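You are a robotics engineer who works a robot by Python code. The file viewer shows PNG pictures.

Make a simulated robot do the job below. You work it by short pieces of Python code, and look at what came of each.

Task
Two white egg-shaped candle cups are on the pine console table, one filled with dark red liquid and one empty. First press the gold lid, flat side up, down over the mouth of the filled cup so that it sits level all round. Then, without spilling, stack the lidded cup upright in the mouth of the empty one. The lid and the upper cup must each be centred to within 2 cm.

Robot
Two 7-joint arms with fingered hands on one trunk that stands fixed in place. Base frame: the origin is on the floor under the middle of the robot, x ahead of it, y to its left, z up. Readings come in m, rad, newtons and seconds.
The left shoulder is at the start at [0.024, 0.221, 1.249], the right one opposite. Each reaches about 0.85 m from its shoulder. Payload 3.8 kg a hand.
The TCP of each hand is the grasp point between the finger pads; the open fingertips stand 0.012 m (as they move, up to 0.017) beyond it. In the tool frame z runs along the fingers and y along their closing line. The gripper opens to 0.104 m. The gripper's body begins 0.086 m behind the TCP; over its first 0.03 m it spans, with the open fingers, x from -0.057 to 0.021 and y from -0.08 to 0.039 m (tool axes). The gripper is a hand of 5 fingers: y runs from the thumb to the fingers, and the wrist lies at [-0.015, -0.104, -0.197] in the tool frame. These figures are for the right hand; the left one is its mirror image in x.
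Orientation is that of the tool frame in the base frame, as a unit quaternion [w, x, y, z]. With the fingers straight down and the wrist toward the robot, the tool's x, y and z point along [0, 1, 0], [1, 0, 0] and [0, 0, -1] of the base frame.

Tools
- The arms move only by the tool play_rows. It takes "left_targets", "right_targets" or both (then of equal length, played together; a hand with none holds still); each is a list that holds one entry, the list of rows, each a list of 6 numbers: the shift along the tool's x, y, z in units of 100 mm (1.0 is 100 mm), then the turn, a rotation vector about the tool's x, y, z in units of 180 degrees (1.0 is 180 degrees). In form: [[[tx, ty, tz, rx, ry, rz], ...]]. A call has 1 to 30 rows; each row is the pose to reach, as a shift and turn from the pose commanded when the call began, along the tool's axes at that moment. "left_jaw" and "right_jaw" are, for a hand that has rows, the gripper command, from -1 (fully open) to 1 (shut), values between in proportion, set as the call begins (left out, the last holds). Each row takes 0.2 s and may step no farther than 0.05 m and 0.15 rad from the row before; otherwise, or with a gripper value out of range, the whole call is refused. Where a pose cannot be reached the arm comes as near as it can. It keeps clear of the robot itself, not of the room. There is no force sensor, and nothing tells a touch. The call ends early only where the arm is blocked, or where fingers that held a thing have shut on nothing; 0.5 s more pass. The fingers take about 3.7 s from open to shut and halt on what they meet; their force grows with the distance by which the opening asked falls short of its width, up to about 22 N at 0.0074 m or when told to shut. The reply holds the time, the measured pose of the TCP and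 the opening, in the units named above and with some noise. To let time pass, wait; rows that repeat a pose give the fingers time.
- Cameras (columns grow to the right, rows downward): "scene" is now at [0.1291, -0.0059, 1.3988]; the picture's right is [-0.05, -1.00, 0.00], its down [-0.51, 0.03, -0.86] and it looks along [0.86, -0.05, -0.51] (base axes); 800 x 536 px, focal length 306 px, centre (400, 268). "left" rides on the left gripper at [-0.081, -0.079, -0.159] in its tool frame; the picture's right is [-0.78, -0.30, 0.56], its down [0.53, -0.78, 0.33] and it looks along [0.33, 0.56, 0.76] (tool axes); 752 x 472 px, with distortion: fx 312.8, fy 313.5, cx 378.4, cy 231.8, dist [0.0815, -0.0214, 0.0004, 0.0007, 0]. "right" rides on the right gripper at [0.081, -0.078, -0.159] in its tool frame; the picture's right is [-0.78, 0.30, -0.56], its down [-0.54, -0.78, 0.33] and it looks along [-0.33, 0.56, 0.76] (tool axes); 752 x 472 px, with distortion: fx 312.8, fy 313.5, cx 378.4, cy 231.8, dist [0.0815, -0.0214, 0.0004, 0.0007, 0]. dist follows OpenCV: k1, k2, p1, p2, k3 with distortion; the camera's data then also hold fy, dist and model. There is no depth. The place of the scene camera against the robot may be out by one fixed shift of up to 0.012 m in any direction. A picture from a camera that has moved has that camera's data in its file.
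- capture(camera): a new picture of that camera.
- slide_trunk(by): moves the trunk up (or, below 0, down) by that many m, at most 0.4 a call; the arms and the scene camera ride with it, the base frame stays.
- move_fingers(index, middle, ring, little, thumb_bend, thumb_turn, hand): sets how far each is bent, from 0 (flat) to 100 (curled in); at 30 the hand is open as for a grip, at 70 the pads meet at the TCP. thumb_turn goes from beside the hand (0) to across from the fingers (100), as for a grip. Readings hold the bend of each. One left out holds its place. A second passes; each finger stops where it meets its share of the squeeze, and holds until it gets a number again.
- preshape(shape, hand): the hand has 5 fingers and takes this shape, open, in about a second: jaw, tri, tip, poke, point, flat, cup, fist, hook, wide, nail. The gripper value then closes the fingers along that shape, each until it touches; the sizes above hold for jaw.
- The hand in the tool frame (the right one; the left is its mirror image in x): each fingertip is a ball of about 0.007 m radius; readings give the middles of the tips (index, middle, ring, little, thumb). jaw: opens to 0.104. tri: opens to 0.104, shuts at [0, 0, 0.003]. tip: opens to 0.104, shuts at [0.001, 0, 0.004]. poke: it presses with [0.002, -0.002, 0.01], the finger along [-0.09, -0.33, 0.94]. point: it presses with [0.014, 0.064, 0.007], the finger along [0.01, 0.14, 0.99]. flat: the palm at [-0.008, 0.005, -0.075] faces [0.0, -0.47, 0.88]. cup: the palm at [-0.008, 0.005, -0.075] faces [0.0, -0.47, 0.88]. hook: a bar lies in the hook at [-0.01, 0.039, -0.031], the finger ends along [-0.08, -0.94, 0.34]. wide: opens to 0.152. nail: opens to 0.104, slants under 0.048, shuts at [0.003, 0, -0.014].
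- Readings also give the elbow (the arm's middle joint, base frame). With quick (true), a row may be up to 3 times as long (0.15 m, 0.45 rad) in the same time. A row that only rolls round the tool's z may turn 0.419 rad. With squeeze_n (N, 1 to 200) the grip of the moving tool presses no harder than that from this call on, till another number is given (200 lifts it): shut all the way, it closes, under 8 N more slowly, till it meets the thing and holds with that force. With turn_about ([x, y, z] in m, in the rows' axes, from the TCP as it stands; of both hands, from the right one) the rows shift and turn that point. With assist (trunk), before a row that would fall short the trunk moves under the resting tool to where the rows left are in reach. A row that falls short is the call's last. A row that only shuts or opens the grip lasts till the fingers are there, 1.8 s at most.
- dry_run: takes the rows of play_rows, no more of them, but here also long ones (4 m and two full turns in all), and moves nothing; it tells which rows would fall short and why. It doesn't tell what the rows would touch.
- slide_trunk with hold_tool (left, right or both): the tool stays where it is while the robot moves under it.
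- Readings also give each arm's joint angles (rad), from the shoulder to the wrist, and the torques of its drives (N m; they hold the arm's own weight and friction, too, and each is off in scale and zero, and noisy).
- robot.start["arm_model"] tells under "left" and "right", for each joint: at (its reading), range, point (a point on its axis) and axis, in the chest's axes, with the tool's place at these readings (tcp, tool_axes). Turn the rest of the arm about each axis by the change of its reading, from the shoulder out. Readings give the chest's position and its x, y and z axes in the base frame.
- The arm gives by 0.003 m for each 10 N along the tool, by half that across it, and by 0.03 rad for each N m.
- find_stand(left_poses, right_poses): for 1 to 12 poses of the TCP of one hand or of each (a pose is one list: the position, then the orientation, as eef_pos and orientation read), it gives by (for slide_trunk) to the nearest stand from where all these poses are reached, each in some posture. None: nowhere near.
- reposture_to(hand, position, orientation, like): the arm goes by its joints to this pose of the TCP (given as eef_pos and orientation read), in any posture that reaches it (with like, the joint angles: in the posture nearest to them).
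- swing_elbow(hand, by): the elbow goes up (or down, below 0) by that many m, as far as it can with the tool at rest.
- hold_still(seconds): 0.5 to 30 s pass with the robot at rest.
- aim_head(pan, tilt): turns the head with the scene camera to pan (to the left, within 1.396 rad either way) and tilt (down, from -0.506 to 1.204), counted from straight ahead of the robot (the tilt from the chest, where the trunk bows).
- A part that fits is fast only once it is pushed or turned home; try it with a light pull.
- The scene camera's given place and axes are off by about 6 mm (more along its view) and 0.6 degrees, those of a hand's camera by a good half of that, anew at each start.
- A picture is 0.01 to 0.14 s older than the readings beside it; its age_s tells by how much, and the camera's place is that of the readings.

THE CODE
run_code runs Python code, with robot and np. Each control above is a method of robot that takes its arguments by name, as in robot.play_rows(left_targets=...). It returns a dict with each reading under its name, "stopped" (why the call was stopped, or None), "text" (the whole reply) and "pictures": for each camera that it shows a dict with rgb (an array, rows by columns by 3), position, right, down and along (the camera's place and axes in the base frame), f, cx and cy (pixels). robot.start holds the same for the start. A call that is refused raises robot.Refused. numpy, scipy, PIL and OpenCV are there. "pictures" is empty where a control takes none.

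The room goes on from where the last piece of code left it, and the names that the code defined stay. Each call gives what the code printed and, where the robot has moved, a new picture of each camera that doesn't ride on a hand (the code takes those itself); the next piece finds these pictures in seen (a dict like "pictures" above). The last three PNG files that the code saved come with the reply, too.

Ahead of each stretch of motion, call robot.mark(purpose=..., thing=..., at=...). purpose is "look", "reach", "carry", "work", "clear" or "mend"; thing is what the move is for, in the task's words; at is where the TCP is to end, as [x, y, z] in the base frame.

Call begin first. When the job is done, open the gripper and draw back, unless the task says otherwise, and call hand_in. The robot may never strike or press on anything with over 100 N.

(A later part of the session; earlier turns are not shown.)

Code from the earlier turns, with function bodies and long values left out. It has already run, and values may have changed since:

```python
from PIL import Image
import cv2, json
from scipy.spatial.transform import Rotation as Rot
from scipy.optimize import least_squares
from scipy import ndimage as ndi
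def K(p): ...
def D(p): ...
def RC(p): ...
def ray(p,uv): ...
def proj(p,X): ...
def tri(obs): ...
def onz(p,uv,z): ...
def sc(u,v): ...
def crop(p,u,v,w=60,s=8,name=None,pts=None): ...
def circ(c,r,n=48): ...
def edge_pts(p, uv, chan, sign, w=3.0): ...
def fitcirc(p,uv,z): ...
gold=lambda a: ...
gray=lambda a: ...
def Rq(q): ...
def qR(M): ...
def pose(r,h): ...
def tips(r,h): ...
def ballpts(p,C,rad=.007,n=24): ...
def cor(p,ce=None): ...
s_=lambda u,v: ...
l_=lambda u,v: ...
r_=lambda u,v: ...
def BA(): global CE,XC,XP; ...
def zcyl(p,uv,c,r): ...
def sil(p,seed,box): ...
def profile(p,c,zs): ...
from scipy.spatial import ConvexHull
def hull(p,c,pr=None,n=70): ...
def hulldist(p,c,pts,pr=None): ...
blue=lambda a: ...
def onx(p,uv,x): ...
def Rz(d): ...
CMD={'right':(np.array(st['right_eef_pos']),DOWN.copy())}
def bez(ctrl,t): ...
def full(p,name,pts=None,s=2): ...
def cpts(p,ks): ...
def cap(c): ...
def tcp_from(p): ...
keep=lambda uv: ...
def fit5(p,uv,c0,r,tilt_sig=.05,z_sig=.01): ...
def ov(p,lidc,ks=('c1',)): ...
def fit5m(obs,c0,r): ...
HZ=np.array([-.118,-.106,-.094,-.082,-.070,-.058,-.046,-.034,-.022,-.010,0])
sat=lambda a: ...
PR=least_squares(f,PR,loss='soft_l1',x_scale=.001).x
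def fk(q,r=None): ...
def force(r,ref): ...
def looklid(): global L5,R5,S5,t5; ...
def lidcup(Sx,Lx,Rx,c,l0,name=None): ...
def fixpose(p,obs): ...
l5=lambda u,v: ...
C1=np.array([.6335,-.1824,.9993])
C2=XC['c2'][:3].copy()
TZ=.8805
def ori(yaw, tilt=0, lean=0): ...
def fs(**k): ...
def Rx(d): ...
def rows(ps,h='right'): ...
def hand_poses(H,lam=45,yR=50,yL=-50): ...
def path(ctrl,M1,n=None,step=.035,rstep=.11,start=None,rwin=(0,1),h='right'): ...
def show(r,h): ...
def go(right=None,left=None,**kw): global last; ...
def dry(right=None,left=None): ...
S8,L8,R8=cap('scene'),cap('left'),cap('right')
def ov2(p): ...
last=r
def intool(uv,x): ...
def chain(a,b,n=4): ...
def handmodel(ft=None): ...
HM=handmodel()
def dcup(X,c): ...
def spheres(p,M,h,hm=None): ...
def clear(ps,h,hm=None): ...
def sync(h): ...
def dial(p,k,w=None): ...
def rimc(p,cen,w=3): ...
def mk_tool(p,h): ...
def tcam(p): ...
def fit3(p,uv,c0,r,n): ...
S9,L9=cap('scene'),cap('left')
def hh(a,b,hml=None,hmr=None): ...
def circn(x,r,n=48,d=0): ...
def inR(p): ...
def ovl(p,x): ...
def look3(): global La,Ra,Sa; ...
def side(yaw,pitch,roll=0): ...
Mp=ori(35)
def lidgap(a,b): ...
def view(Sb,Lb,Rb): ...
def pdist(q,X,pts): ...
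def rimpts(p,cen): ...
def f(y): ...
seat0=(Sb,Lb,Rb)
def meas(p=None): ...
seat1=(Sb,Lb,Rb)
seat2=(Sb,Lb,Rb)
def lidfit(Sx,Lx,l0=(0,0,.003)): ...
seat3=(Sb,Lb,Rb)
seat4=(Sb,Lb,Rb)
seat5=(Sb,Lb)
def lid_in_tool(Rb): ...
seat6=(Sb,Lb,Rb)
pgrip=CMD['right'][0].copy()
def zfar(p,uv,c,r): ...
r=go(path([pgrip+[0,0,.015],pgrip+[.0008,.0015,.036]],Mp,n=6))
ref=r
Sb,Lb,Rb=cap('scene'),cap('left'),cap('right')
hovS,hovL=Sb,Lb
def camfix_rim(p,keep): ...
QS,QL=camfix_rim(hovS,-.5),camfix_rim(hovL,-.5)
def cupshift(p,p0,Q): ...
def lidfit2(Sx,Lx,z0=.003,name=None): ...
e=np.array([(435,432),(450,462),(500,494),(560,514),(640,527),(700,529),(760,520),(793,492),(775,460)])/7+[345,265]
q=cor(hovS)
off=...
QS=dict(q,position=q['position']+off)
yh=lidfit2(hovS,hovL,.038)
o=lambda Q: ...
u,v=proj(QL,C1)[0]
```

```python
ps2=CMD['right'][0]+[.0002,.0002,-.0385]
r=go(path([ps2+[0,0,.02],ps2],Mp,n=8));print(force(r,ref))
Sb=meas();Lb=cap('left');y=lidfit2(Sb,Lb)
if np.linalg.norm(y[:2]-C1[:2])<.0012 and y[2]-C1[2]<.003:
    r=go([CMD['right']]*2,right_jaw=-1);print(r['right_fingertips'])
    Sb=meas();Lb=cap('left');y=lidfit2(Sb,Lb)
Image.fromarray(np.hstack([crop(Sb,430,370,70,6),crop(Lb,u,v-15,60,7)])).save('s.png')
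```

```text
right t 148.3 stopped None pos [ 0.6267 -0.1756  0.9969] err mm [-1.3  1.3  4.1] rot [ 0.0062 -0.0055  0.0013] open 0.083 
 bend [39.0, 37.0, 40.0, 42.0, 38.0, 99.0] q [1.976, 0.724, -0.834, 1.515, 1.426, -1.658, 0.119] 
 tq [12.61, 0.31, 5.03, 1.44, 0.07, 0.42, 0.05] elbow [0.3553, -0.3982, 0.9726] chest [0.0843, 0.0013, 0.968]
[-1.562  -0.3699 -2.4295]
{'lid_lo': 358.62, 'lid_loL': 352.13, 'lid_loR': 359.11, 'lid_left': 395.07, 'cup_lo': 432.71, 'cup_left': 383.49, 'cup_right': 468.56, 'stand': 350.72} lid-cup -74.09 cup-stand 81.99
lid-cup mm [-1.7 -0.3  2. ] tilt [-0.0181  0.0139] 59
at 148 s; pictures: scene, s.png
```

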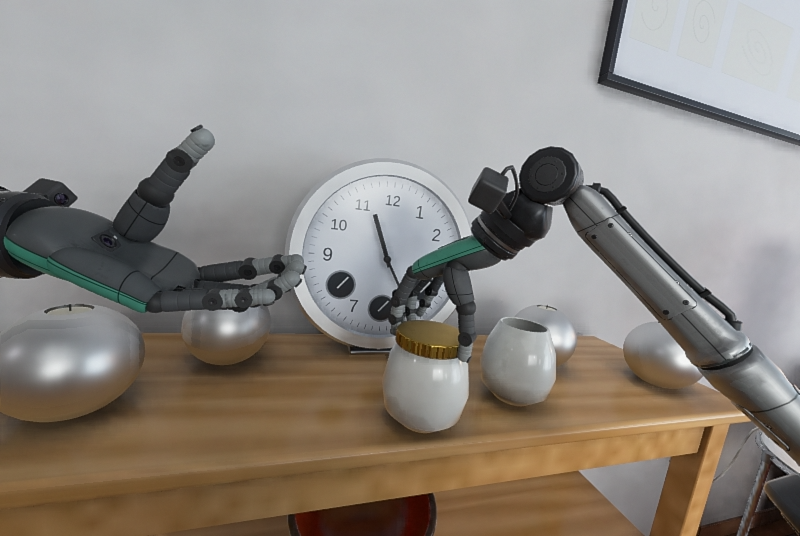

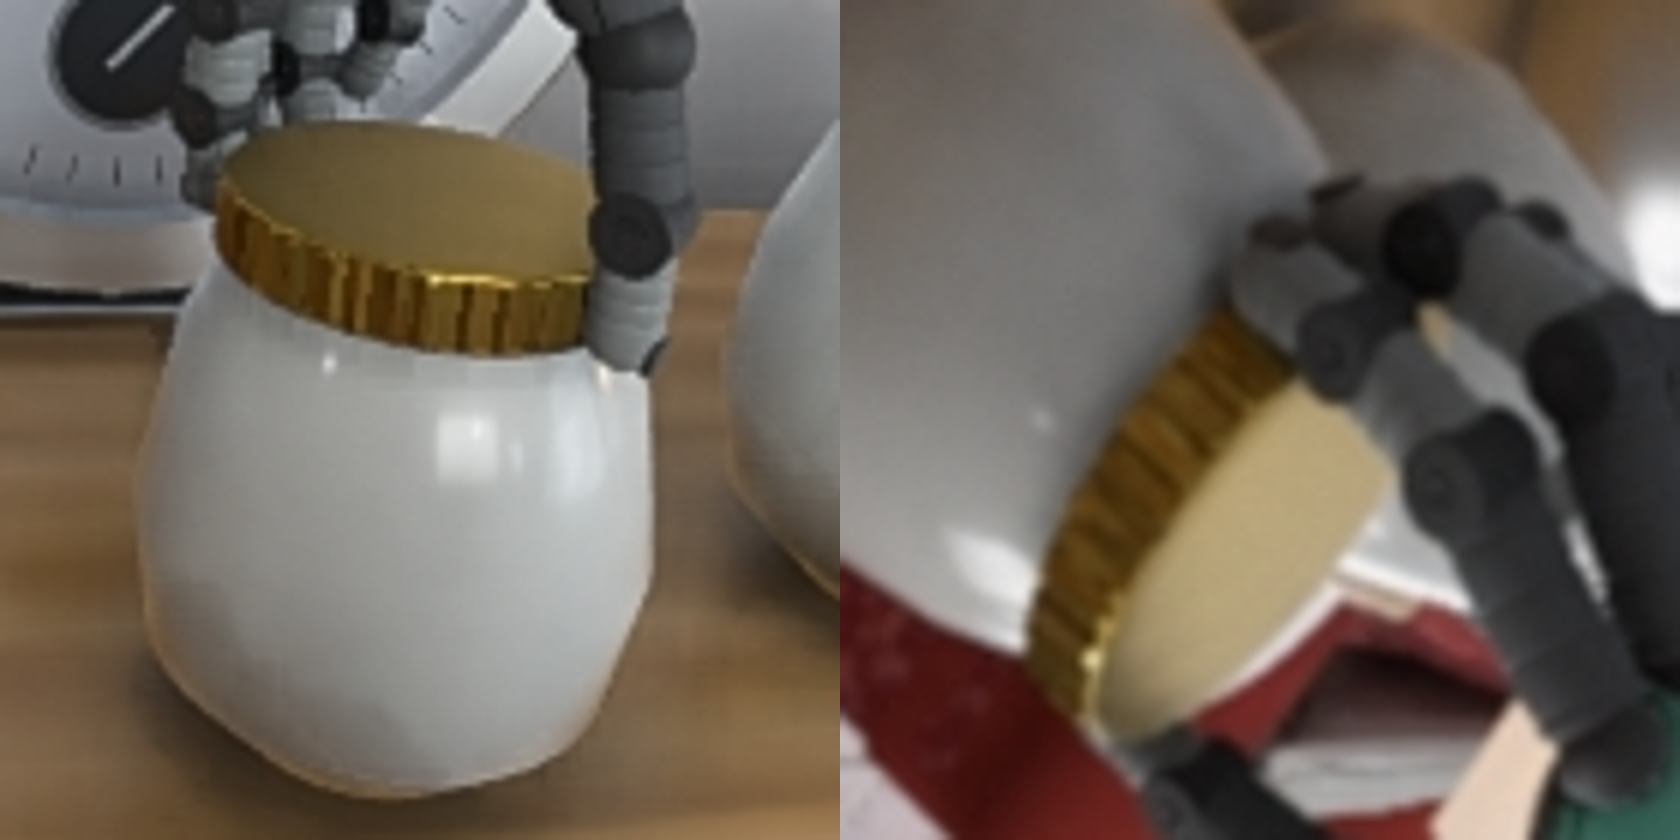

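```python
ps2=ps2+[.0016,.0003,.0008]
r=go([(ps2,Mp)]*2)
r=go([CMD['right']]*2,right_jaw=-1);ft=np.array(r['right_fingertips']);print(ft)
Sb=meas();Lb=cap('left');y=lidfit2(Sb,Lb)
pc=np.array([*C1[:2],1.0125])-Mp@[-.001,.0,0]+[0,-.001,0]
if ft[:3,1].min()>.054 and ft[4,1]<-.056:
    robot.mark(purpose='work',thing='gold lid',at=pc.tolist())
    r=go(path([ps2+[0,0,.03],pc+[0,0,.012]],Mp,n=5))
    r=go([CMD['right']]*3,right_jaw=.3);print(r['right_fingertips']);ref1=r
    Sb=meas();Lb=cap('left');y=lidfit2(Sb,Lb)
Image.fromarray(np.hstack([crop(Sb,430,350,70,6),crop(Lb,u,v,60,7)])).save('s.png')
```

```text
right t 148.8 stopped None pos [ 0.6272 -0.1767  0.9951] err mm [-2.4 -0.1  1.5] rot [ 0.0079 -0.0064  0.0013] open 0.0829 
 bend [39.0, 38.0, 40.0, 42.0, 38.0, 99.0] q [1.977, 0.723, -0.834, 1.51, 1.426, -1.658, 0.115] 
 tq [12.94, 0.07, 4.96, 1.04, -0.23, 0.7, -0.02] elbow [0.3553, -0.3982, 0.9726] chest [0.0841, 0.0013, 0.9679]
right t 150.4 stopped None pos [ 0.6298 -0.1761  0.9953] err mm [0.2 0.5 1.7] rot [0.0027 0.0009 0.0013] open 0.104 
 bend [30.0, 30.0, 30.0, 33.0, 30.0, 97.0] q [1.977, 0.719, -0.838, 1.504, 1.424, -1.66, 0.115] 
 tq [14.77, 0.59, 6.06, 1.32, -0.12, 0.95, 0.06] elbow [0.3542, -0.3966, 0.9746] chest [0.0847, 0.0012, 0.9678]
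[[ 0.0058  0.0586  0.0033]
 [-0.0107  0.0583  0.0037]
 [-0.0282  0.059   0.0001]
 [-0.0418  0.0538 -0.0177]
 [-0.0004 -0.0588  0.0019]]
{'lid_lo': 357.93, 'lid_loL': 351.52, 'lid_loR': 358.42, 'lid_left': 395.78, 'cup_lo': 432.55, 'cup_left': 382.93, 'cup_right': 468.8, 'stand': 350.59} lid-cup -74.62 cup-stand 81.96
lid-cup mm [ 0.3 -0.6  2.1] tilt [-0.0316  0.0134] 60
right t 151.9 stopped None pos [ 0.6332 -0.1813  1.0248] err mm [0.3 1.3 0.3] rot [0.0027 0.0009 0.0013] open 0.104 
 bend [30.0, 30.0, 30.0, 33.0, 30.0, 97.0] q [2.053, 0.67, -0.831, 1.398, 1.422, -1.712, 0.075] 
 tq [15.39, 0.24, 5.81, 1.13, -0.06, 0.91, 0.0] elbow [0.364, -0.3865, 0.9909] chest [0.0847, 0.0012, 0.9678]
right t 154.0 stopped None pos [ 0.6332 -0.1814  1.0248] err mm [0.3 1.2 0.3] rot [0.0027 0.0009 0.0013] open 0.0345 
 bend [56.0, 56.0, 56.0, 56.0, 58.0, 100.0] q [2.053, 0.67, -0.831, 1.4, 1.422, -1.712, 0.075] 
 tq [14.9, -0.45, 5.79, 1.33, -0.09, 0.98, 0.04] elbow [0.364, -0.3865, 0.9909] chest [0.0847, 0.0012, 0.9678]
[[0.0065, 0.0247, 0.0045], [-0.0113, 0.0252, 0.0039], [-0.0268, 0.0259, 0.0004], [-0.0427, 0.0278, -0.012], [0.0001, -0.0263, 0.0034]]
{'lid_lo': 357.94, 'lid_loL': 351.5, 'lid_loR': 358.4, 'lid_left': 395.74, 'cup_lo': 432.55, 'cup_left': 383.25, 'cup_right': 468.78, 'stand': 350.61} lid-cup -74.61 cup-stand 81.94
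lid-cup mm [ 0.3 -0.7  1.7] tilt [-0.0214  0.005 ] 54
at 154 s; pictures: scene, s.png
```

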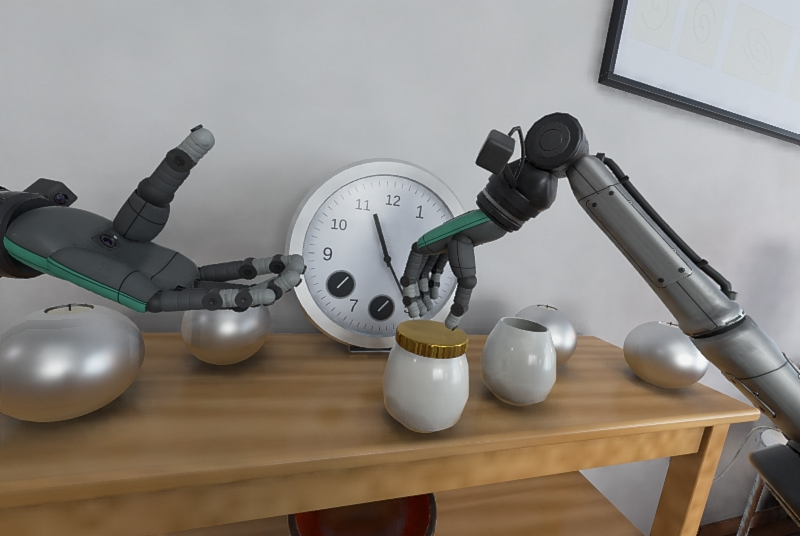

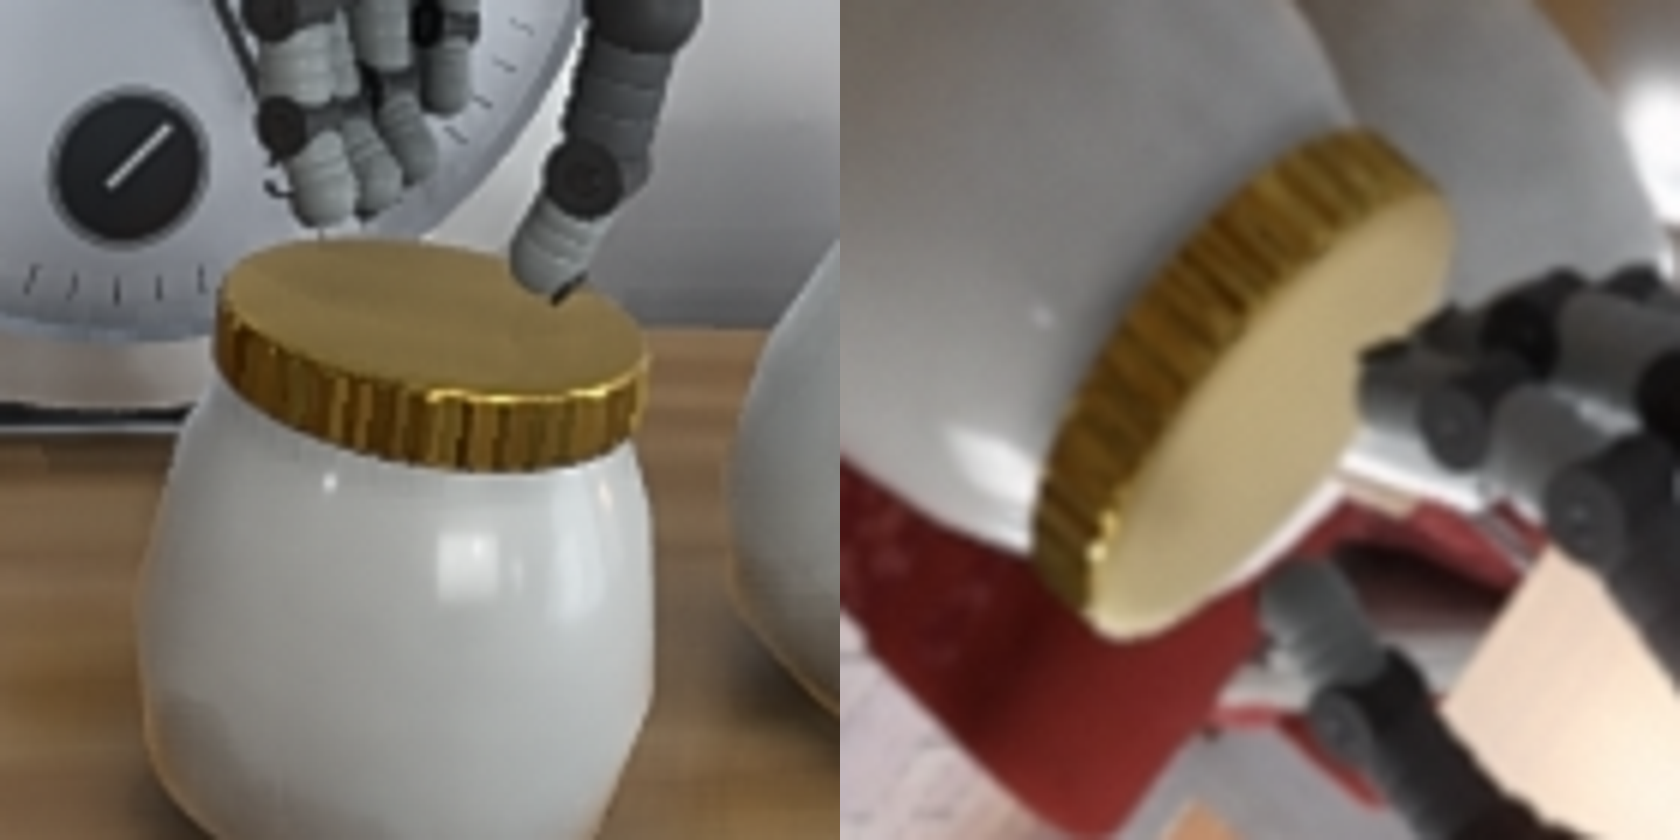

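```python
def pressp(d): return (pc+Mp@[0,.001,0]+[.05*d,-.06*d,-d],Rot.from_rotvec(np.array([-.017,.027,0])*d/.025).as_matrix()@Mp)
a=path([pressp(0)[0]],Mp,n=4)+[pressp(d) for d in (.003,.007,.011,.015,.017)]
r=go(a,squeeze_n=200);print(force(r,ref1),r['right_fingertips'])
Sb=meas();Lb=cap('left');y=lidfit2(Sb,Lb)
Image.fromarray(np.hstack([crop(Sb,430,370,70,6),crop(Lb,u,v,60,7)])).save('s.png')
```

```text
right t 156.1 stopped None pos [ 0.632  -0.1816  1.0143] err mm [-2.6  1.4 18.8] rot [ 0.017  -0.0122  0.0012] open 0.0369 
 bend [55.0, 56.0, 56.0, 56.0, 56.0, 100.0] q [2.021, 0.681, -0.827, 1.414, 1.419, -1.698, 0.077] 
 tq [-0.92, -0.65, -5.54, 0.14, 0.0, -2.88, -0.35] elbow [0.3598, -0.3873, 0.9833] chest [0.0816, 0.0012, 0.9687]
[ -2.5802  -0.7414 -31.9903] [[0.0063, 0.0266, 0.0043], [-0.0116, 0.0257, 0.0039], [-0.0268, 0.0259, 0.0004], [-0.0427, 0.0278, -0.012], [-0.0001, -0.024, 0.0033]]
{'lid_lo': 359.34, 'lid_loL': 353.14, 'lid_loR': 359.66, 'lid_left': 395.81, 'cup_lo': 433.42, 'cup_left': 383.16, 'cup_right': 467.93, 'stand': 352.03} lid-cup -74.08 cup-stand 81.39
lid-cup mm [-0.2 -0.9  2.3] tilt [-0.0551  0.0224] 70
at 156 s; pictures: scene, s.png
```

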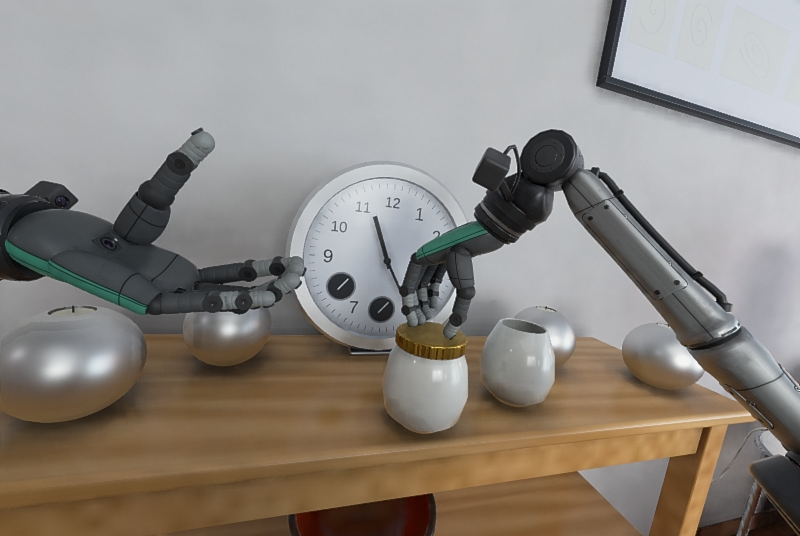

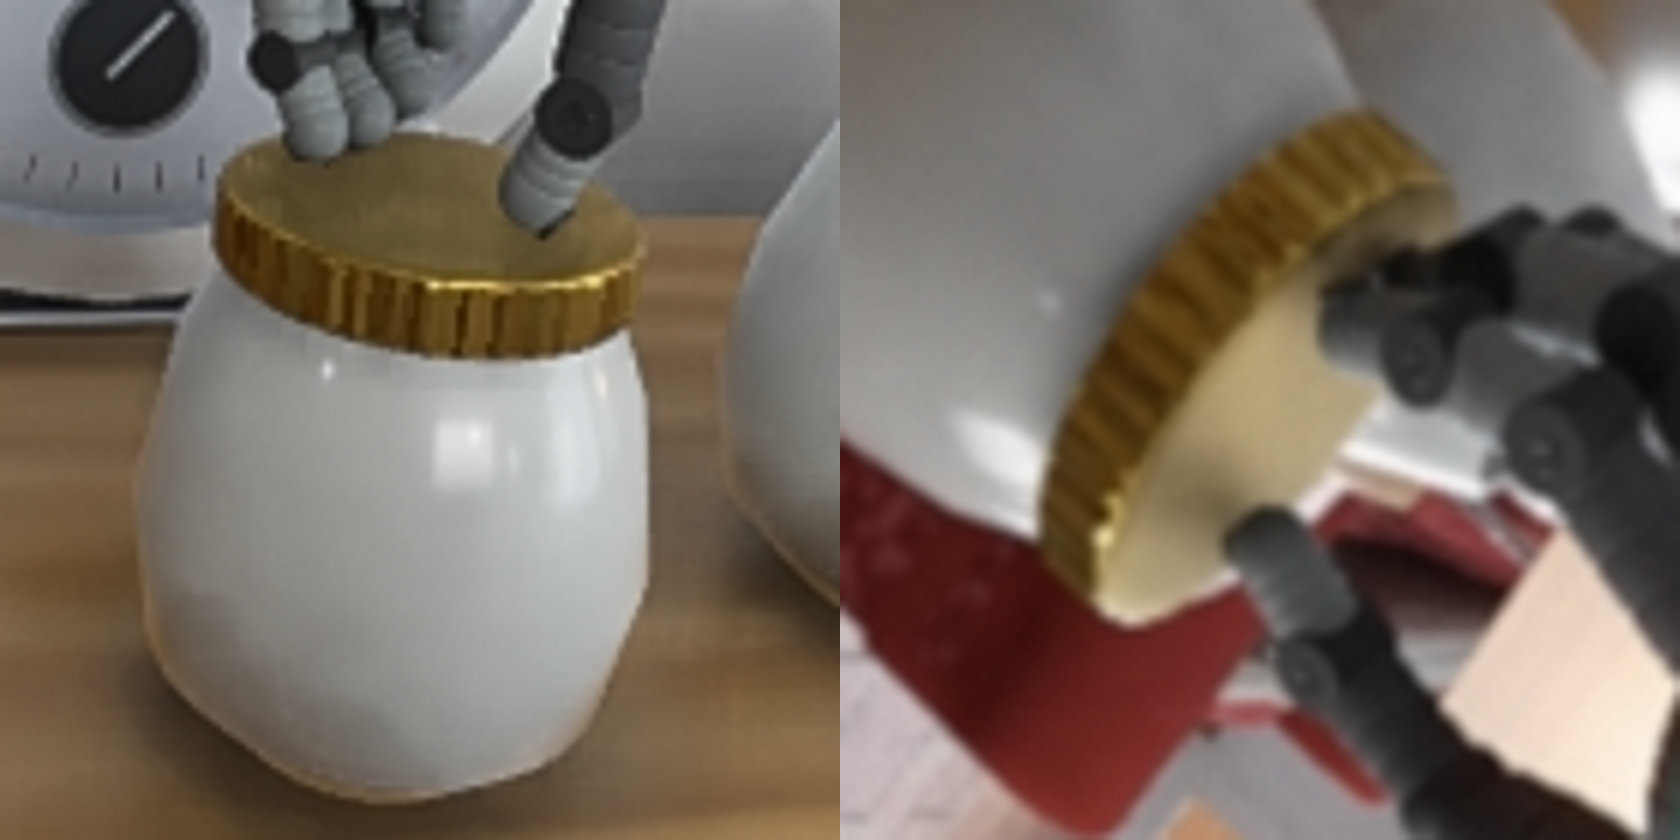

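```python
r=go([pressp(d) for d in (.020,.024,.027,.029,.029)]);print(force(r,ref1),r['right_fingertips'])
Sp=meas();Lp=cap('left');y=lidfit2(Sp,Lp)
robot.mark(purpose='clear',thing='gold lid',at=(pc+[0,0,.012]).tolist())
r=go([pressp(d) for d in (.026,.020,.013,.007,.002,-.002)]+[(pc+[0,0,.007],Mp),(pc+[0,0,.013],Mp)])
Sb=meas();Lb=cap('left');y=lidfit2(Sb,Lb)
Image.fromarray(np.hstack([crop(Sp,430,370,70,6),crop(Sb,430,370,70,6)])).save('s.png')
```

```text
right t 157.6 stopped stopped in row 5 (right hand): the arm was blocked; the commanded pose is now the measured one pos [ 0.637  -0.1815  1.0132] err mm [ 1.8  2.2 29.7] rot [ 0.0304 -0.0324 -0.0033] open 0.0313 
 bend [62.0, 60.0, 56.0, 56.0, 61.0, 100.0] q [2.019, 0.679, -0.817, 1.415, 1.412, -1.698, 0.079] 
 tq [13.13, 0.35, 4.33, 1.45, -0.06, 0.42, -0.04] elbow [0.3611, -0.3878, 0.9835] chest [0.0846, 0.0018, 0.9674]
time: 157.6
left_eef_pos: [0.5733, 0.0216, 1.1299]
left_orientation: [-0.054, -0.104, -0.452, 0.884]
left_opening: 0.0985
left_shape: jaw
left_bend: [30.0, 30.0, 30.0, 30.0, 34.0, 97.0]
left_fingertips: [[-0.0056, 0.0593, 0.0026], [0.0115, 0.0591, 0.0044], [0.0285, 0.0604, 0.0008], [0.0434, 0.0576, -0.0195], [-0.0004, -0.0602, 0.0013]]
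left_joint angles: [1.569, 0.602, -0.536, 1.632, 2.203, -1.11, 2.239]
left_joint torques: [19.08, 3.08, 6.18, 5.33, 1.05, 0.52, 0.12]
left_elbow: [0.3608, 0.3777, 0.8783]
right_eef_pos: [0.637, -0.1815, 1.0132]
right_orientation: [-0.002, 0.463, 0.886, 0.005]
right_opening: 0.0313
right_shape: jaw
right_bend: [62.0, 60.0, 56.0, 56.0, 61.0, 100.0]
right_fingertips: [[0.0067, 0.0188, 0.0019], [-0.011, 0.0207, 0.0035], [-0.0268, 0.0259, 0.0004], [-0.0427, 0.0278, -0.012], [0.0014, -0.013, -0.0002]]
right_joint angles: [2.019, 0.679, -0.817, 1.415, 1.412, -1.698, 0.079]
right_joint torques: [13.13, 0.35, 4.33, 1.45, -0.06, 0.42, -0.04]
right_elbow: [0.3611, -0.3878, 0.9835]
right joints allow a turn about the tool's z of: [2.269, -1.047]
trunk travel left (down, up): [-0.063, 0.394]
chest position: [0.0846, 0.0018, 0.9674]
chest axes: [[0.9193, -0.0001, -0.3935], [-0.0001, 1.0, -0.0004], [0.3935, 0.0004, 0.9193]]
head pan, tilt: [-0.3, -0.241]
stopped in row 5 (right hand): the arm was blocked; the commanded pose is now the measured one
Traceback (most recent call last):
  File "code72", line 2, in <module>
    r=go([pressp(d) for d in (.020,.024,.027,.029,.029)]);print(force(r,ref1),r['right_fingertips'])
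  File "code33", line 18, in go
    print(r['text']);raise RuntimeError('stopped')
                     ^^^^^^^^^^^^^^^^^^^^^^^^^^^^^
RuntimeError: stopped
at 158 s; pictures: scene
```

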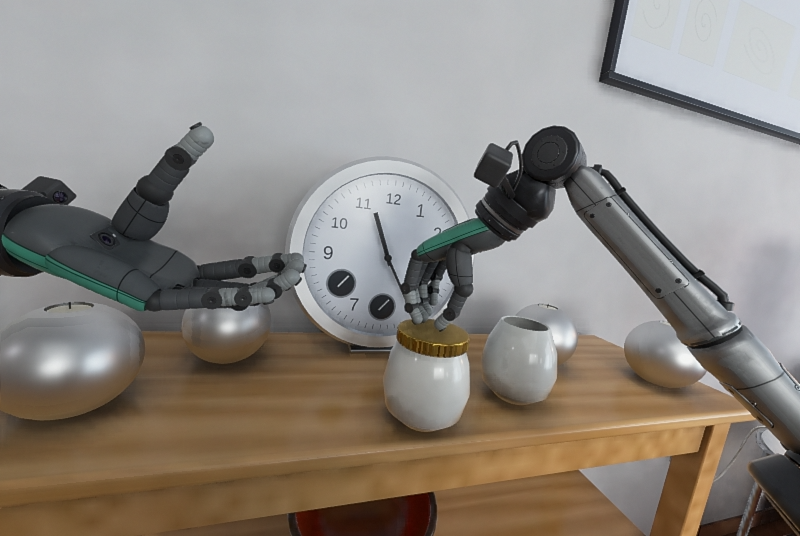

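```python
CMD['right']=pose(last,'right');print(force(last,ref1))
Sp=meas();Lp=cap('left');y=lidfit2(Sp,Lp)
sync('right')
p0=CMD['right'][0]
robot.mark(purpose='clear',thing='gold lid',at=(p0+[0,0,.016]).tolist())
r=go(path([p0+[0,0,.016]],Mp,n=4))
Sb=meas();Lb=cap('left');y=lidfit2(Sb,Lb)
Image.fromarray(np.vstack([np.hstack([crop(Sp,430,370,70,6),crop(Sb,430,370,70,6)]),np.hstack([crop(Lp,u,v-15,60,7),crop(Lb,u,v-15,60,7)])])).save('s.png')
```

```text
[-0.8493 -0.479  -3.8361]
{'lid_lo': 356.46, 'lid_loL': 349.62, 'lid_loR': 357.33, 'lid_left': 396.81, 'cup_lo': 431.52, 'cup_left': 383.88, 'cup_right': 469.75, 'stand': 349.61} lid-cup -75.06 cup-stand 81.91
lid-cup mm [ 0.7 -1.2  1.9] tilt [-0.0286  0.0137] 57
sync right 25 [-0.2813 -1.3012 -2.9552] [-0.0041  0.0043 -0.    ]
right t 159.4 stopped None pos [ 0.6368 -0.1831  1.0253] err mm [ 0.1 -0.3 -0.9] rot [-0.0036 -0.0026 -0.0049] open 0.0355 
 bend [55.0, 56.0, 56.0, 56.0, 56.0, 100.0] q [2.051, 0.658, -0.82, 1.384, 1.403, -1.721, 0.068] 
 tq [14.84, 0.24, 5.76, 1.85, -0.09, 0.99, -0.02] elbow [0.3629, -0.3827, 0.9916] chest [0.0845, 0.0002, 0.9679]
{'lid_lo': 357.93, 'lid_loL': 351.32, 'lid_loR': 358.5, 'lid_left': 396.07, 'cup_lo': 432.6, 'cup_left': 383.03, 'cup_right': 468.9, 'stand': 350.59} lid-cup -74.67 cup-stand 82.01
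lid-cup mm [-0.2 -1.1  1.6] tilt [-0.0134  0.0029] 56
at 159 s; pictures: scene, s.png
```

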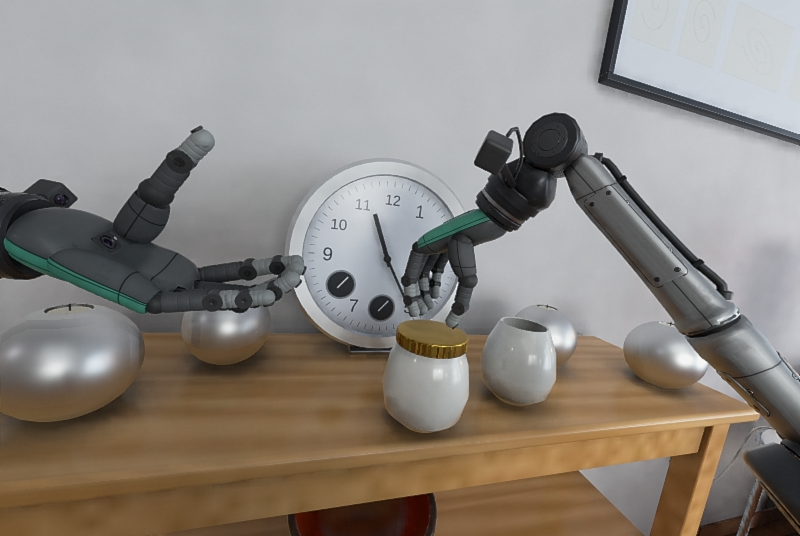

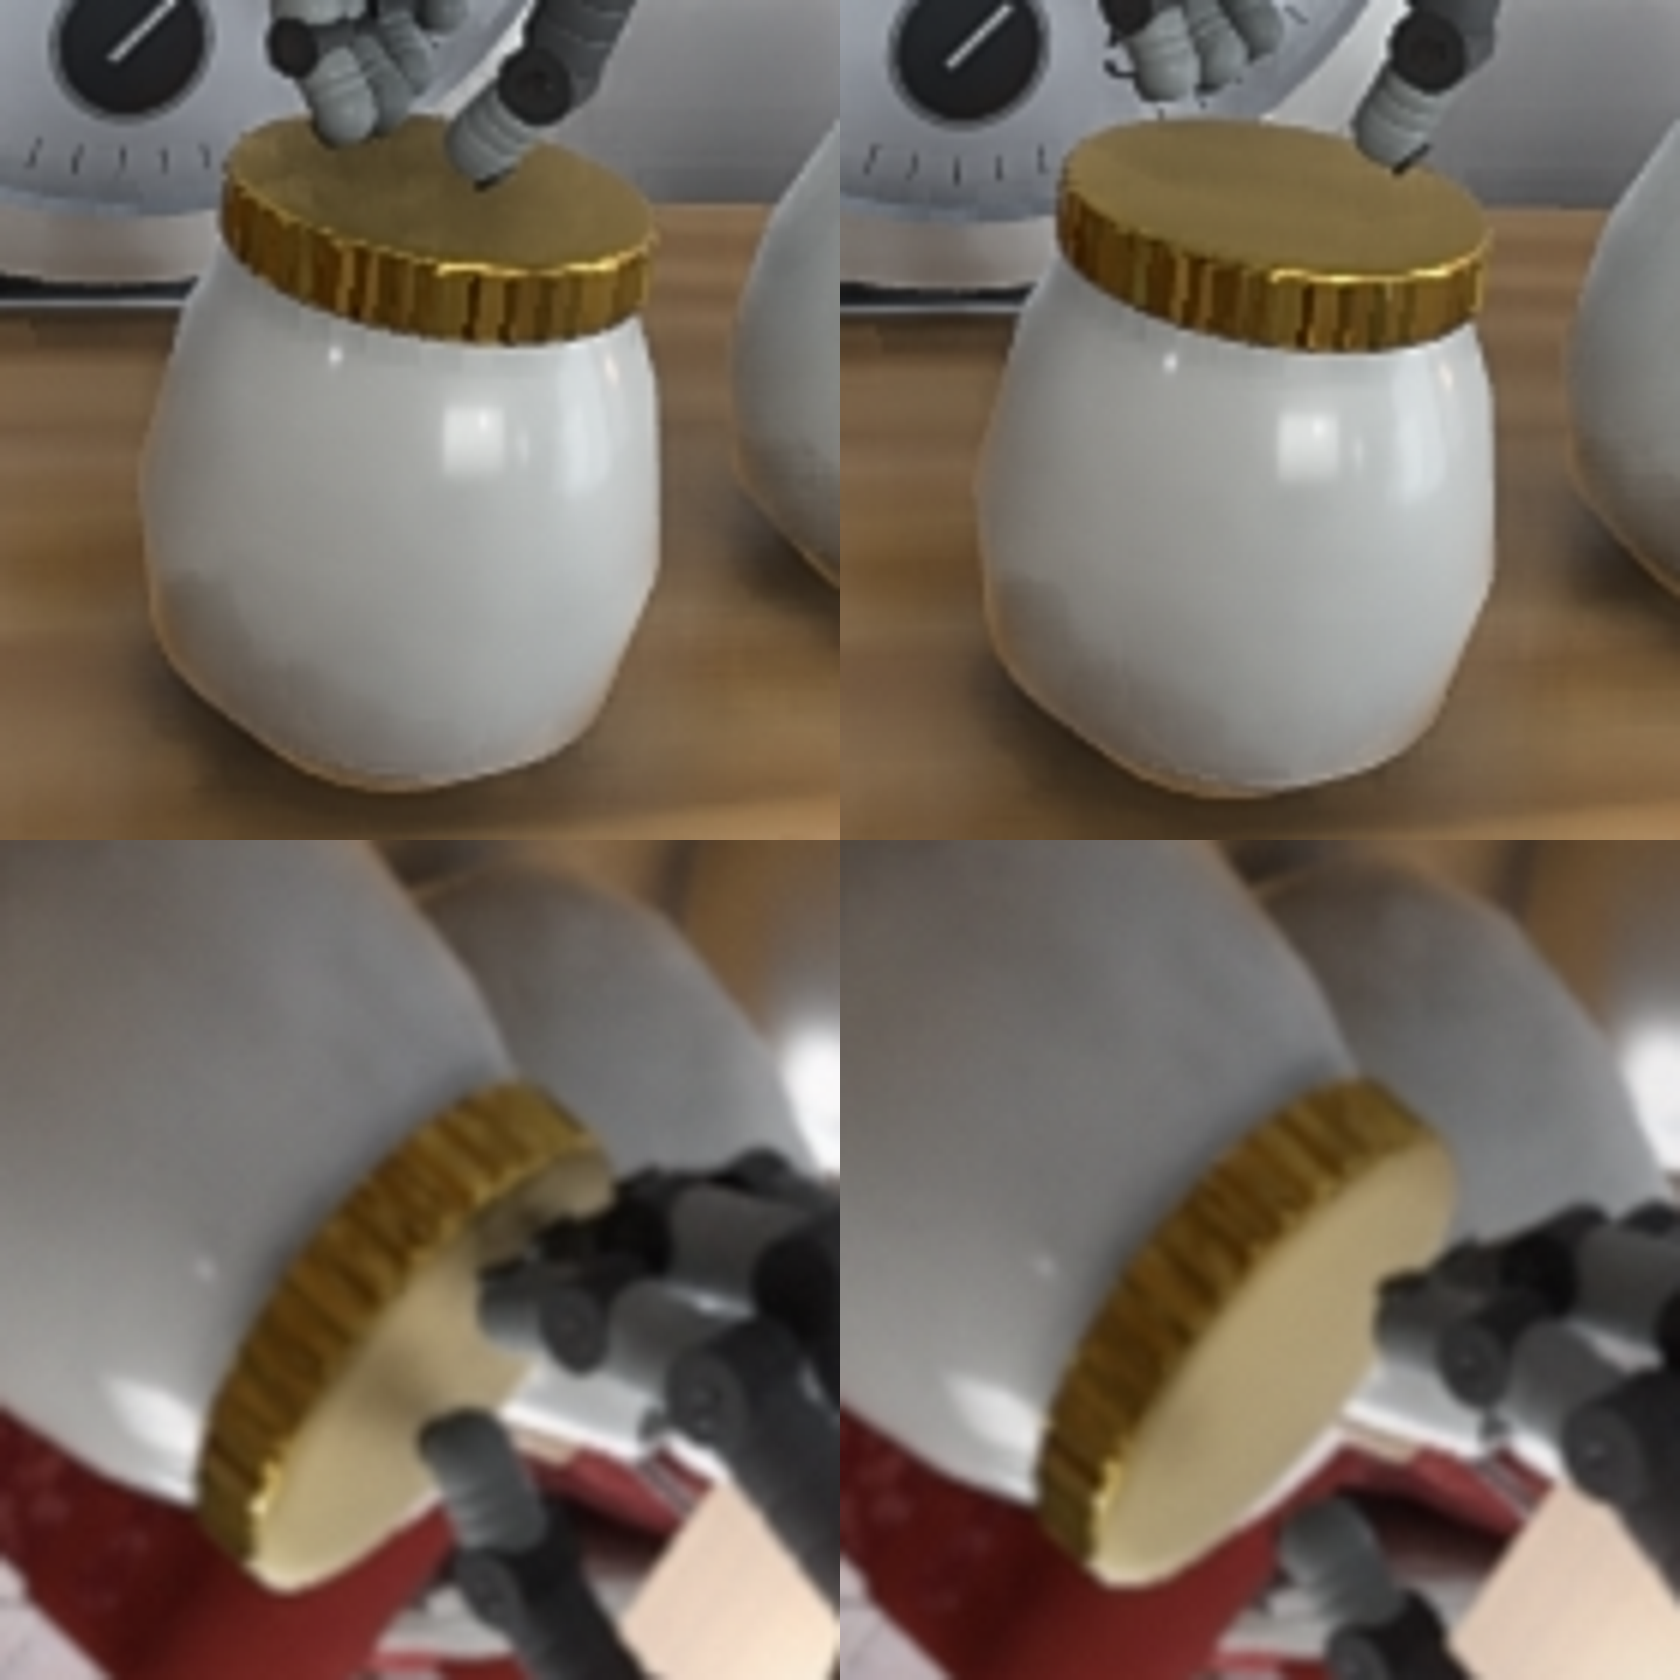

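```python
def rectify(p,q,pos,M,x0,yr=(-.09,.09),zr=(-.11,.03),s=.0002):
    Y,Z=np.meshgrid(np.arange(*yr,s),np.arange(*zr,s));X=pos+np.stack([Y*0+x0,Y,Z],-1).reshape(-1,3)@M.T
    uv=proj(q,X).reshape(*Y.shape,2).astype(np.float32)-.5
    a=cv2.remap(p['rgb'],uv[...,0],uv[...,1],cv2.INTER_CUBIC)
    for y in np.arange(-.08,.081,.02):
        for z in np.arange(-.1,.021,.02):cv2.circle(a,(int((y-yr[0])/s),int((z-zr[0])/s)),2,(255,0,0),-1)
    cv2.circle(a,(int((0-yr[0])/s),int((.02-zr[0])/s)),int(.055/s),(0,255,0),1)
    print('view dir in tool',M.T@(pos-q['position']))
    return a
a=rectify(R8,cor(R8),*pose(R8['r'],'left'),-.005)
b=rectify(S9,cor(S9),*pose(S9['r'],'right'),.005)
Image.fromarray(np.hstack([a,b])).save('a.png')
# cup outline on the plane through its axis
def rect_cup(p,q,c):
    v=c-q['position'];v[2]=0;v/=np.linalg.norm(v);M=np.c_[v,np.cross([0,0,-1.],v),[0,0,-1.]]
    Y,Z=np.meshgrid(np.arange(-.07,.07,.0002),np.arange(-.01,.14,.0002));uv=proj(q,c+np.stack([Y*0,Y,Z],-1).reshape(-1,3)@M.T).reshape(*Y.shape,2).astype(np.float32)-.5
    return cv2.remap(p['rgb'],uv[...,0],uv[...,1],cv2.INTER_CUBIC)
HZ0,PR0=HZ.copy(),PR.copy()
HZ=np.array([-.118,-.114,-.108,-.100,-.09,-.08,-.07,-.06,-.05,-.04,-.03,-.02,-.01,0]);PR=np.interp(HZ,HZ0,PR0)
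SO=[]
for q,cc_ in ((QS,C1),(QS,C2),(QL,C1)):
    e=edge_pts(q,hull(q,cc_,n=120),gray,-1,2.5);SO.append((q,cc_,e))
def f(pr): return np.r_[np.concatenate([hulldist(p,k,e,pr) for p,k,e in SO])/.3,np.diff(np.diff(pr)/np.diff(HZ),2)/.15]
PR=least_squares(f,PR,loss='cauchy',x_scale=.001).x;print(HZ,PR,sep='\n')
Image.fromarray(np.hstack([crop(hovS,427,380,60,7,pts=hull(QS,C1)),crop(hovS,520,362,52,8,pts=hull(QS,C2))[np.r_[0:832,0:8]]])).save('b.png')
```

```text
view dir in tool [ 0.4357 -0.0491  0.2959]
view dir in tool [-0.3115  0.0376 -0.1957]
[-0.118 -0.114 -0.108 -0.1   -0.09  -0.08  -0.07  -0.06  -0.05  -0.04  -0.03  -0.02  -0.01   0.   ]
[0.029  0.0335 0.0402 0.0492 0.0518 0.0538 0.0555 0.0541 0.0525 0.051  0.0484 0.0444 0.0404 0.0365]
at 159 s; pictures: a.png, b.png
```

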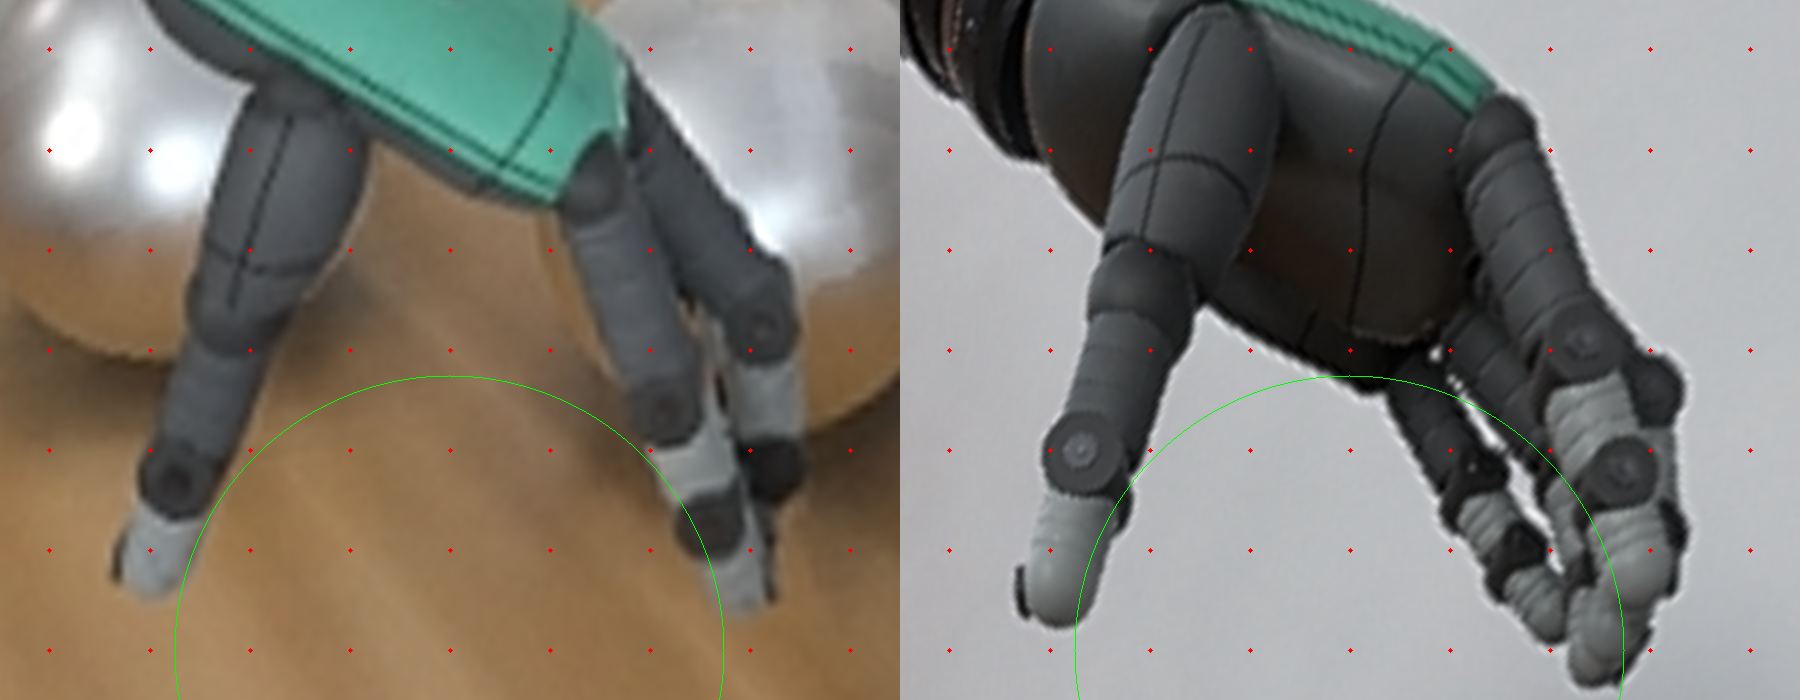

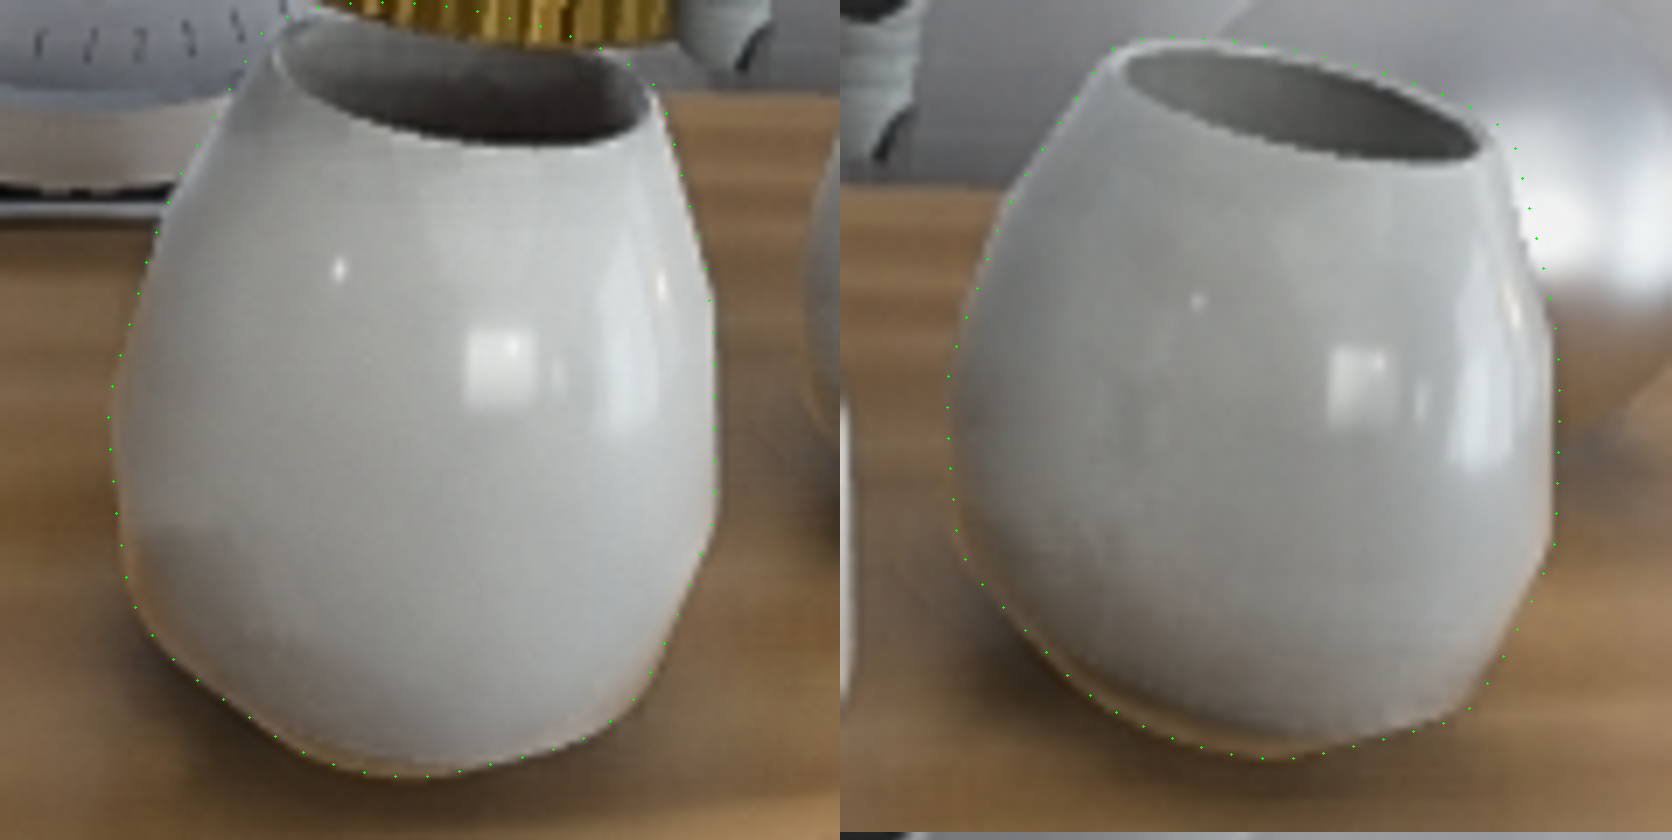

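```python
WIDE=np.array([[0.006,0.083,-.013],[-0.011,0.083,-.012],[-0.028,0.083,-.016],[-0.043,0.075,-0.032],[0,-0.084,-.013]])
GR=np.array([[0.006,0.061,0.003],[-0.011,0.058,0.004],[-0.028,0.05,0],[-0.043,0.048,-0.015],[0,-0.06,0.002]])
HW,HG=handmodel(WIDE),handmodel(GR)
def grasp(yaw,pitch=27,roll=-4,h=.040,ahead=.011):
    M=side(yaw,pitch,roll);return np.array([*C1[:2],TZ+h])-ahead*Rz(yaw)[:,0],M
def lidclear(ps,hm,c=None):
    c=C1 if c is None else c;o=9
    for p,M in ps:
        X,r=spheres(p,M,'right',hm);Y=X-c+[0,0,.005]
        o=min(o,(np.hypot(np.maximum(np.linalg.norm(Y[:,:2],axis=1)-.046,0),np.maximum(abs(Y[:,2])-.008,0))-r).min())
    return round(float(o),4)
for yaw in (25,40,50):
    pg,Mg=grasp(yaw);fw=Rz(yaw)[:,0];p0=CMD['right'][0]
    pa=pg-.03*fw+[0,0,.135]
    g1=path([p0+[0,0,.04],pa+[0,0,.03],pa],Mg,n=22)
    g2=path([pg-.035*fw+[0,0,.04],pg-.02*fw+[0,0,.008],pg],Mg,start=g1[-1],n=6)
    print(yaw,'h',((pg+GR@Mg.T)[:,2]-TZ),Rot.from_matrix(Mp.T@Mg).magnitude());print(clear(g1,'right',HW),lidclear(g1,HW),clear(g2,'right',HW),lidclear(g2,HW),min(hh(CMD['left'],b,None,HW) for b in g1+g2))
    dry(g1+g2+[(pg+[0,0,.14],Mg),(pg+C2-C1+[0,0,.115],Mg)])
```

```text
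25 h [0.0478 0.032  0.0182 0.0116 0.0354] 1.9272963299956447
{'c1': 0.0524, 'c2': 0.0596, 'ball': 0.2038, 'clock': 0.0873, 'table': 0.149} 0.0435 {'c1': 0.0088, 'c2': 0.0213, 'ball': 0.2012, 'clock': 0.1573, 'table': 0.014} 0.0296 0.10175106469858522
every row is in reach
right fingertips at the last pose, as now bent (base frame): [[0.676, -0.374, 1.04], [0.67, -0.378, 1.025], [0.661, -0.385, 1.013], [0.645, -0.394, 1.004], [0.65, -0.33, 1.032]]
40 h [0.0478 0.032  0.0182 0.0116 0.0354] 1.7307552325602074
{'c1': 0.0526, 'c2': 0.0458, 'ball': 0.2035, 'clock': 0.0872, 'table': 0.149} 0.0437 {'c1': 0.0088, 'c2': 0.0091, 'ball': 0.1889, 'clock': 0.1368, 'table': 0.014} 0.0296 0.12652569253771442
every row is in reach
right fingertips at the last pose, as now bent (base frame): [[0.682, -0.371, 1.04], [0.677, -0.377, 1.025], [0.67, -0.386, 1.013], [0.658, -0.399, 1.004], [0.646, -0.336, 1.032]]
50 h [0.0478 0.032  0.0182 0.0116 0.0354] 1.6071225639219815
{'c1': 0.0527, 'c2': 0.0372, 'ball': 0.1991, 'clock': 0.0871, 'table': 0.149} 0.0438 {'c1': 0.0088, 'c2': 0.0009, 'ball': 0.1819, 'clock': 0.1245, 'table': 0.014} 0.0296 0.14196744870671957
every row is in reach
right fingertips at the last pose, as now bent (base frame): [[0.685, -0.369, 1.04], [0.681, -0.375, 1.025], [0.676, -0.385, 1.013], [0.666, -0.4, 1.004], [0.643, -0.34, 1.032]]
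at 159 s; pictures: scene
```

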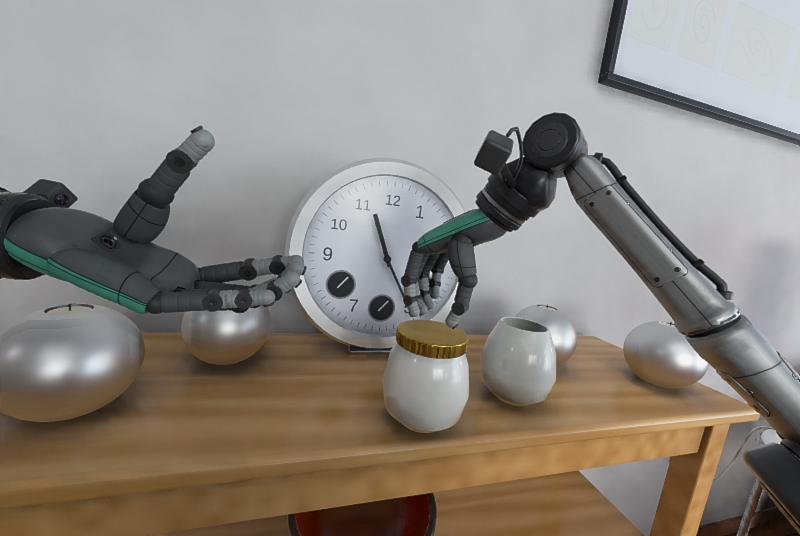

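```python
yaw=22;pg,Mg=grasp(yaw);fw=Rz(yaw)[:,0];p0=CMD['right'][0]
pa=pg-.035*fw+[0,0,.13]
g1=path([p0+[0,0,.04],pa+[0,0,.03],pa],Mg,n=22)
print(clear(g1,'right'),lidclear(g1,HM),lidclear(g1,handmodel(last['right_fingertips'])))
if dry(g1):
    robot.mark(purpose='reach',thing='lidded cup',at=pg.tolist())
    r=go(g1,right_jaw=-1)
    r=robot.preshape(shape='wide',hand='right');last=r;show(r,'right');print(r['right_fingertips'])
    Sc_,Lc_,Rc_=cap('scene'),cap('left'),cap('right')
    def ovc(p):
        q=cor(p);return np.vstack([hull(q,C1),hull(q,C2),proj(q,circ(C2,.032)),proj(q,circ(C1+[0,0,.002],.0445)),proj(q,list(XP.values()))])
    full(Rc_,'r.png',ovc(Rc_));full(Lc_,'l.png',ovc(Lc_))
```

```text
{'c1': 0.0251, 'c2': 0.0729, 'ball': 0.2176, 'clock': 0.1023, 'table': 0.1364} 0.0173 0.0143
every row is in reach
right fingertips at the last pose, as now bent (base frame): [[0.606, -0.22, 1.055], [0.6, -0.224, 1.04], [0.59, -0.23, 1.028], [0.575, -0.238, 1.019], [0.583, -0.175, 1.047]]
right t 165.0 stopped None pos [ 0.5912 -0.1994  1.0496] err mm [ 0.4  0.2 -0.9] rot [-0.0017 -0.001   0.0042] open 0.0947 
 bend [31.0, 30.0, 30.0, 31.0, 35.0, 97.0] q [1.759, 0.902, -0.744, 2.29, 0.56, -1.885, 2.278] 
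 tq [11.16, 0.69, 5.24, -0.98, -1.04, 0.72, -0.09] elbow [0.3164, -0.4374, 0.9335] chest [0.0843, -0.0, 0.9685]
right t 166.3 stopped None pos [ 0.5912 -0.1994  1.0495] err mm [ 0.4  0.2 -1. ] rot [-0.0017 -0.001   0.0042] open 0.1498 
 bend [15.0, 18.0, 14.0, 5.0, 0.0, 100.0] q [1.759, 0.902, -0.744, 2.29, 0.56, -1.885, 2.278] 
 tq [10.79, 1.41, 5.37, -0.6, -1.07, 0.66, -0.09] elbow [0.3164, -0.4374, 0.9335] chest [0.0843, -0.0, 0.9685]
[[0.0061, 0.0818, -0.0128], [-0.0111, 0.0796, -0.0111], [-0.0279, 0.0815, -0.0157], [-0.0452, 0.0728, -0.0323], [0.0011, -0.0832, -0.0136]]
at 166 s; pictures: scene, r.png, l.png
```

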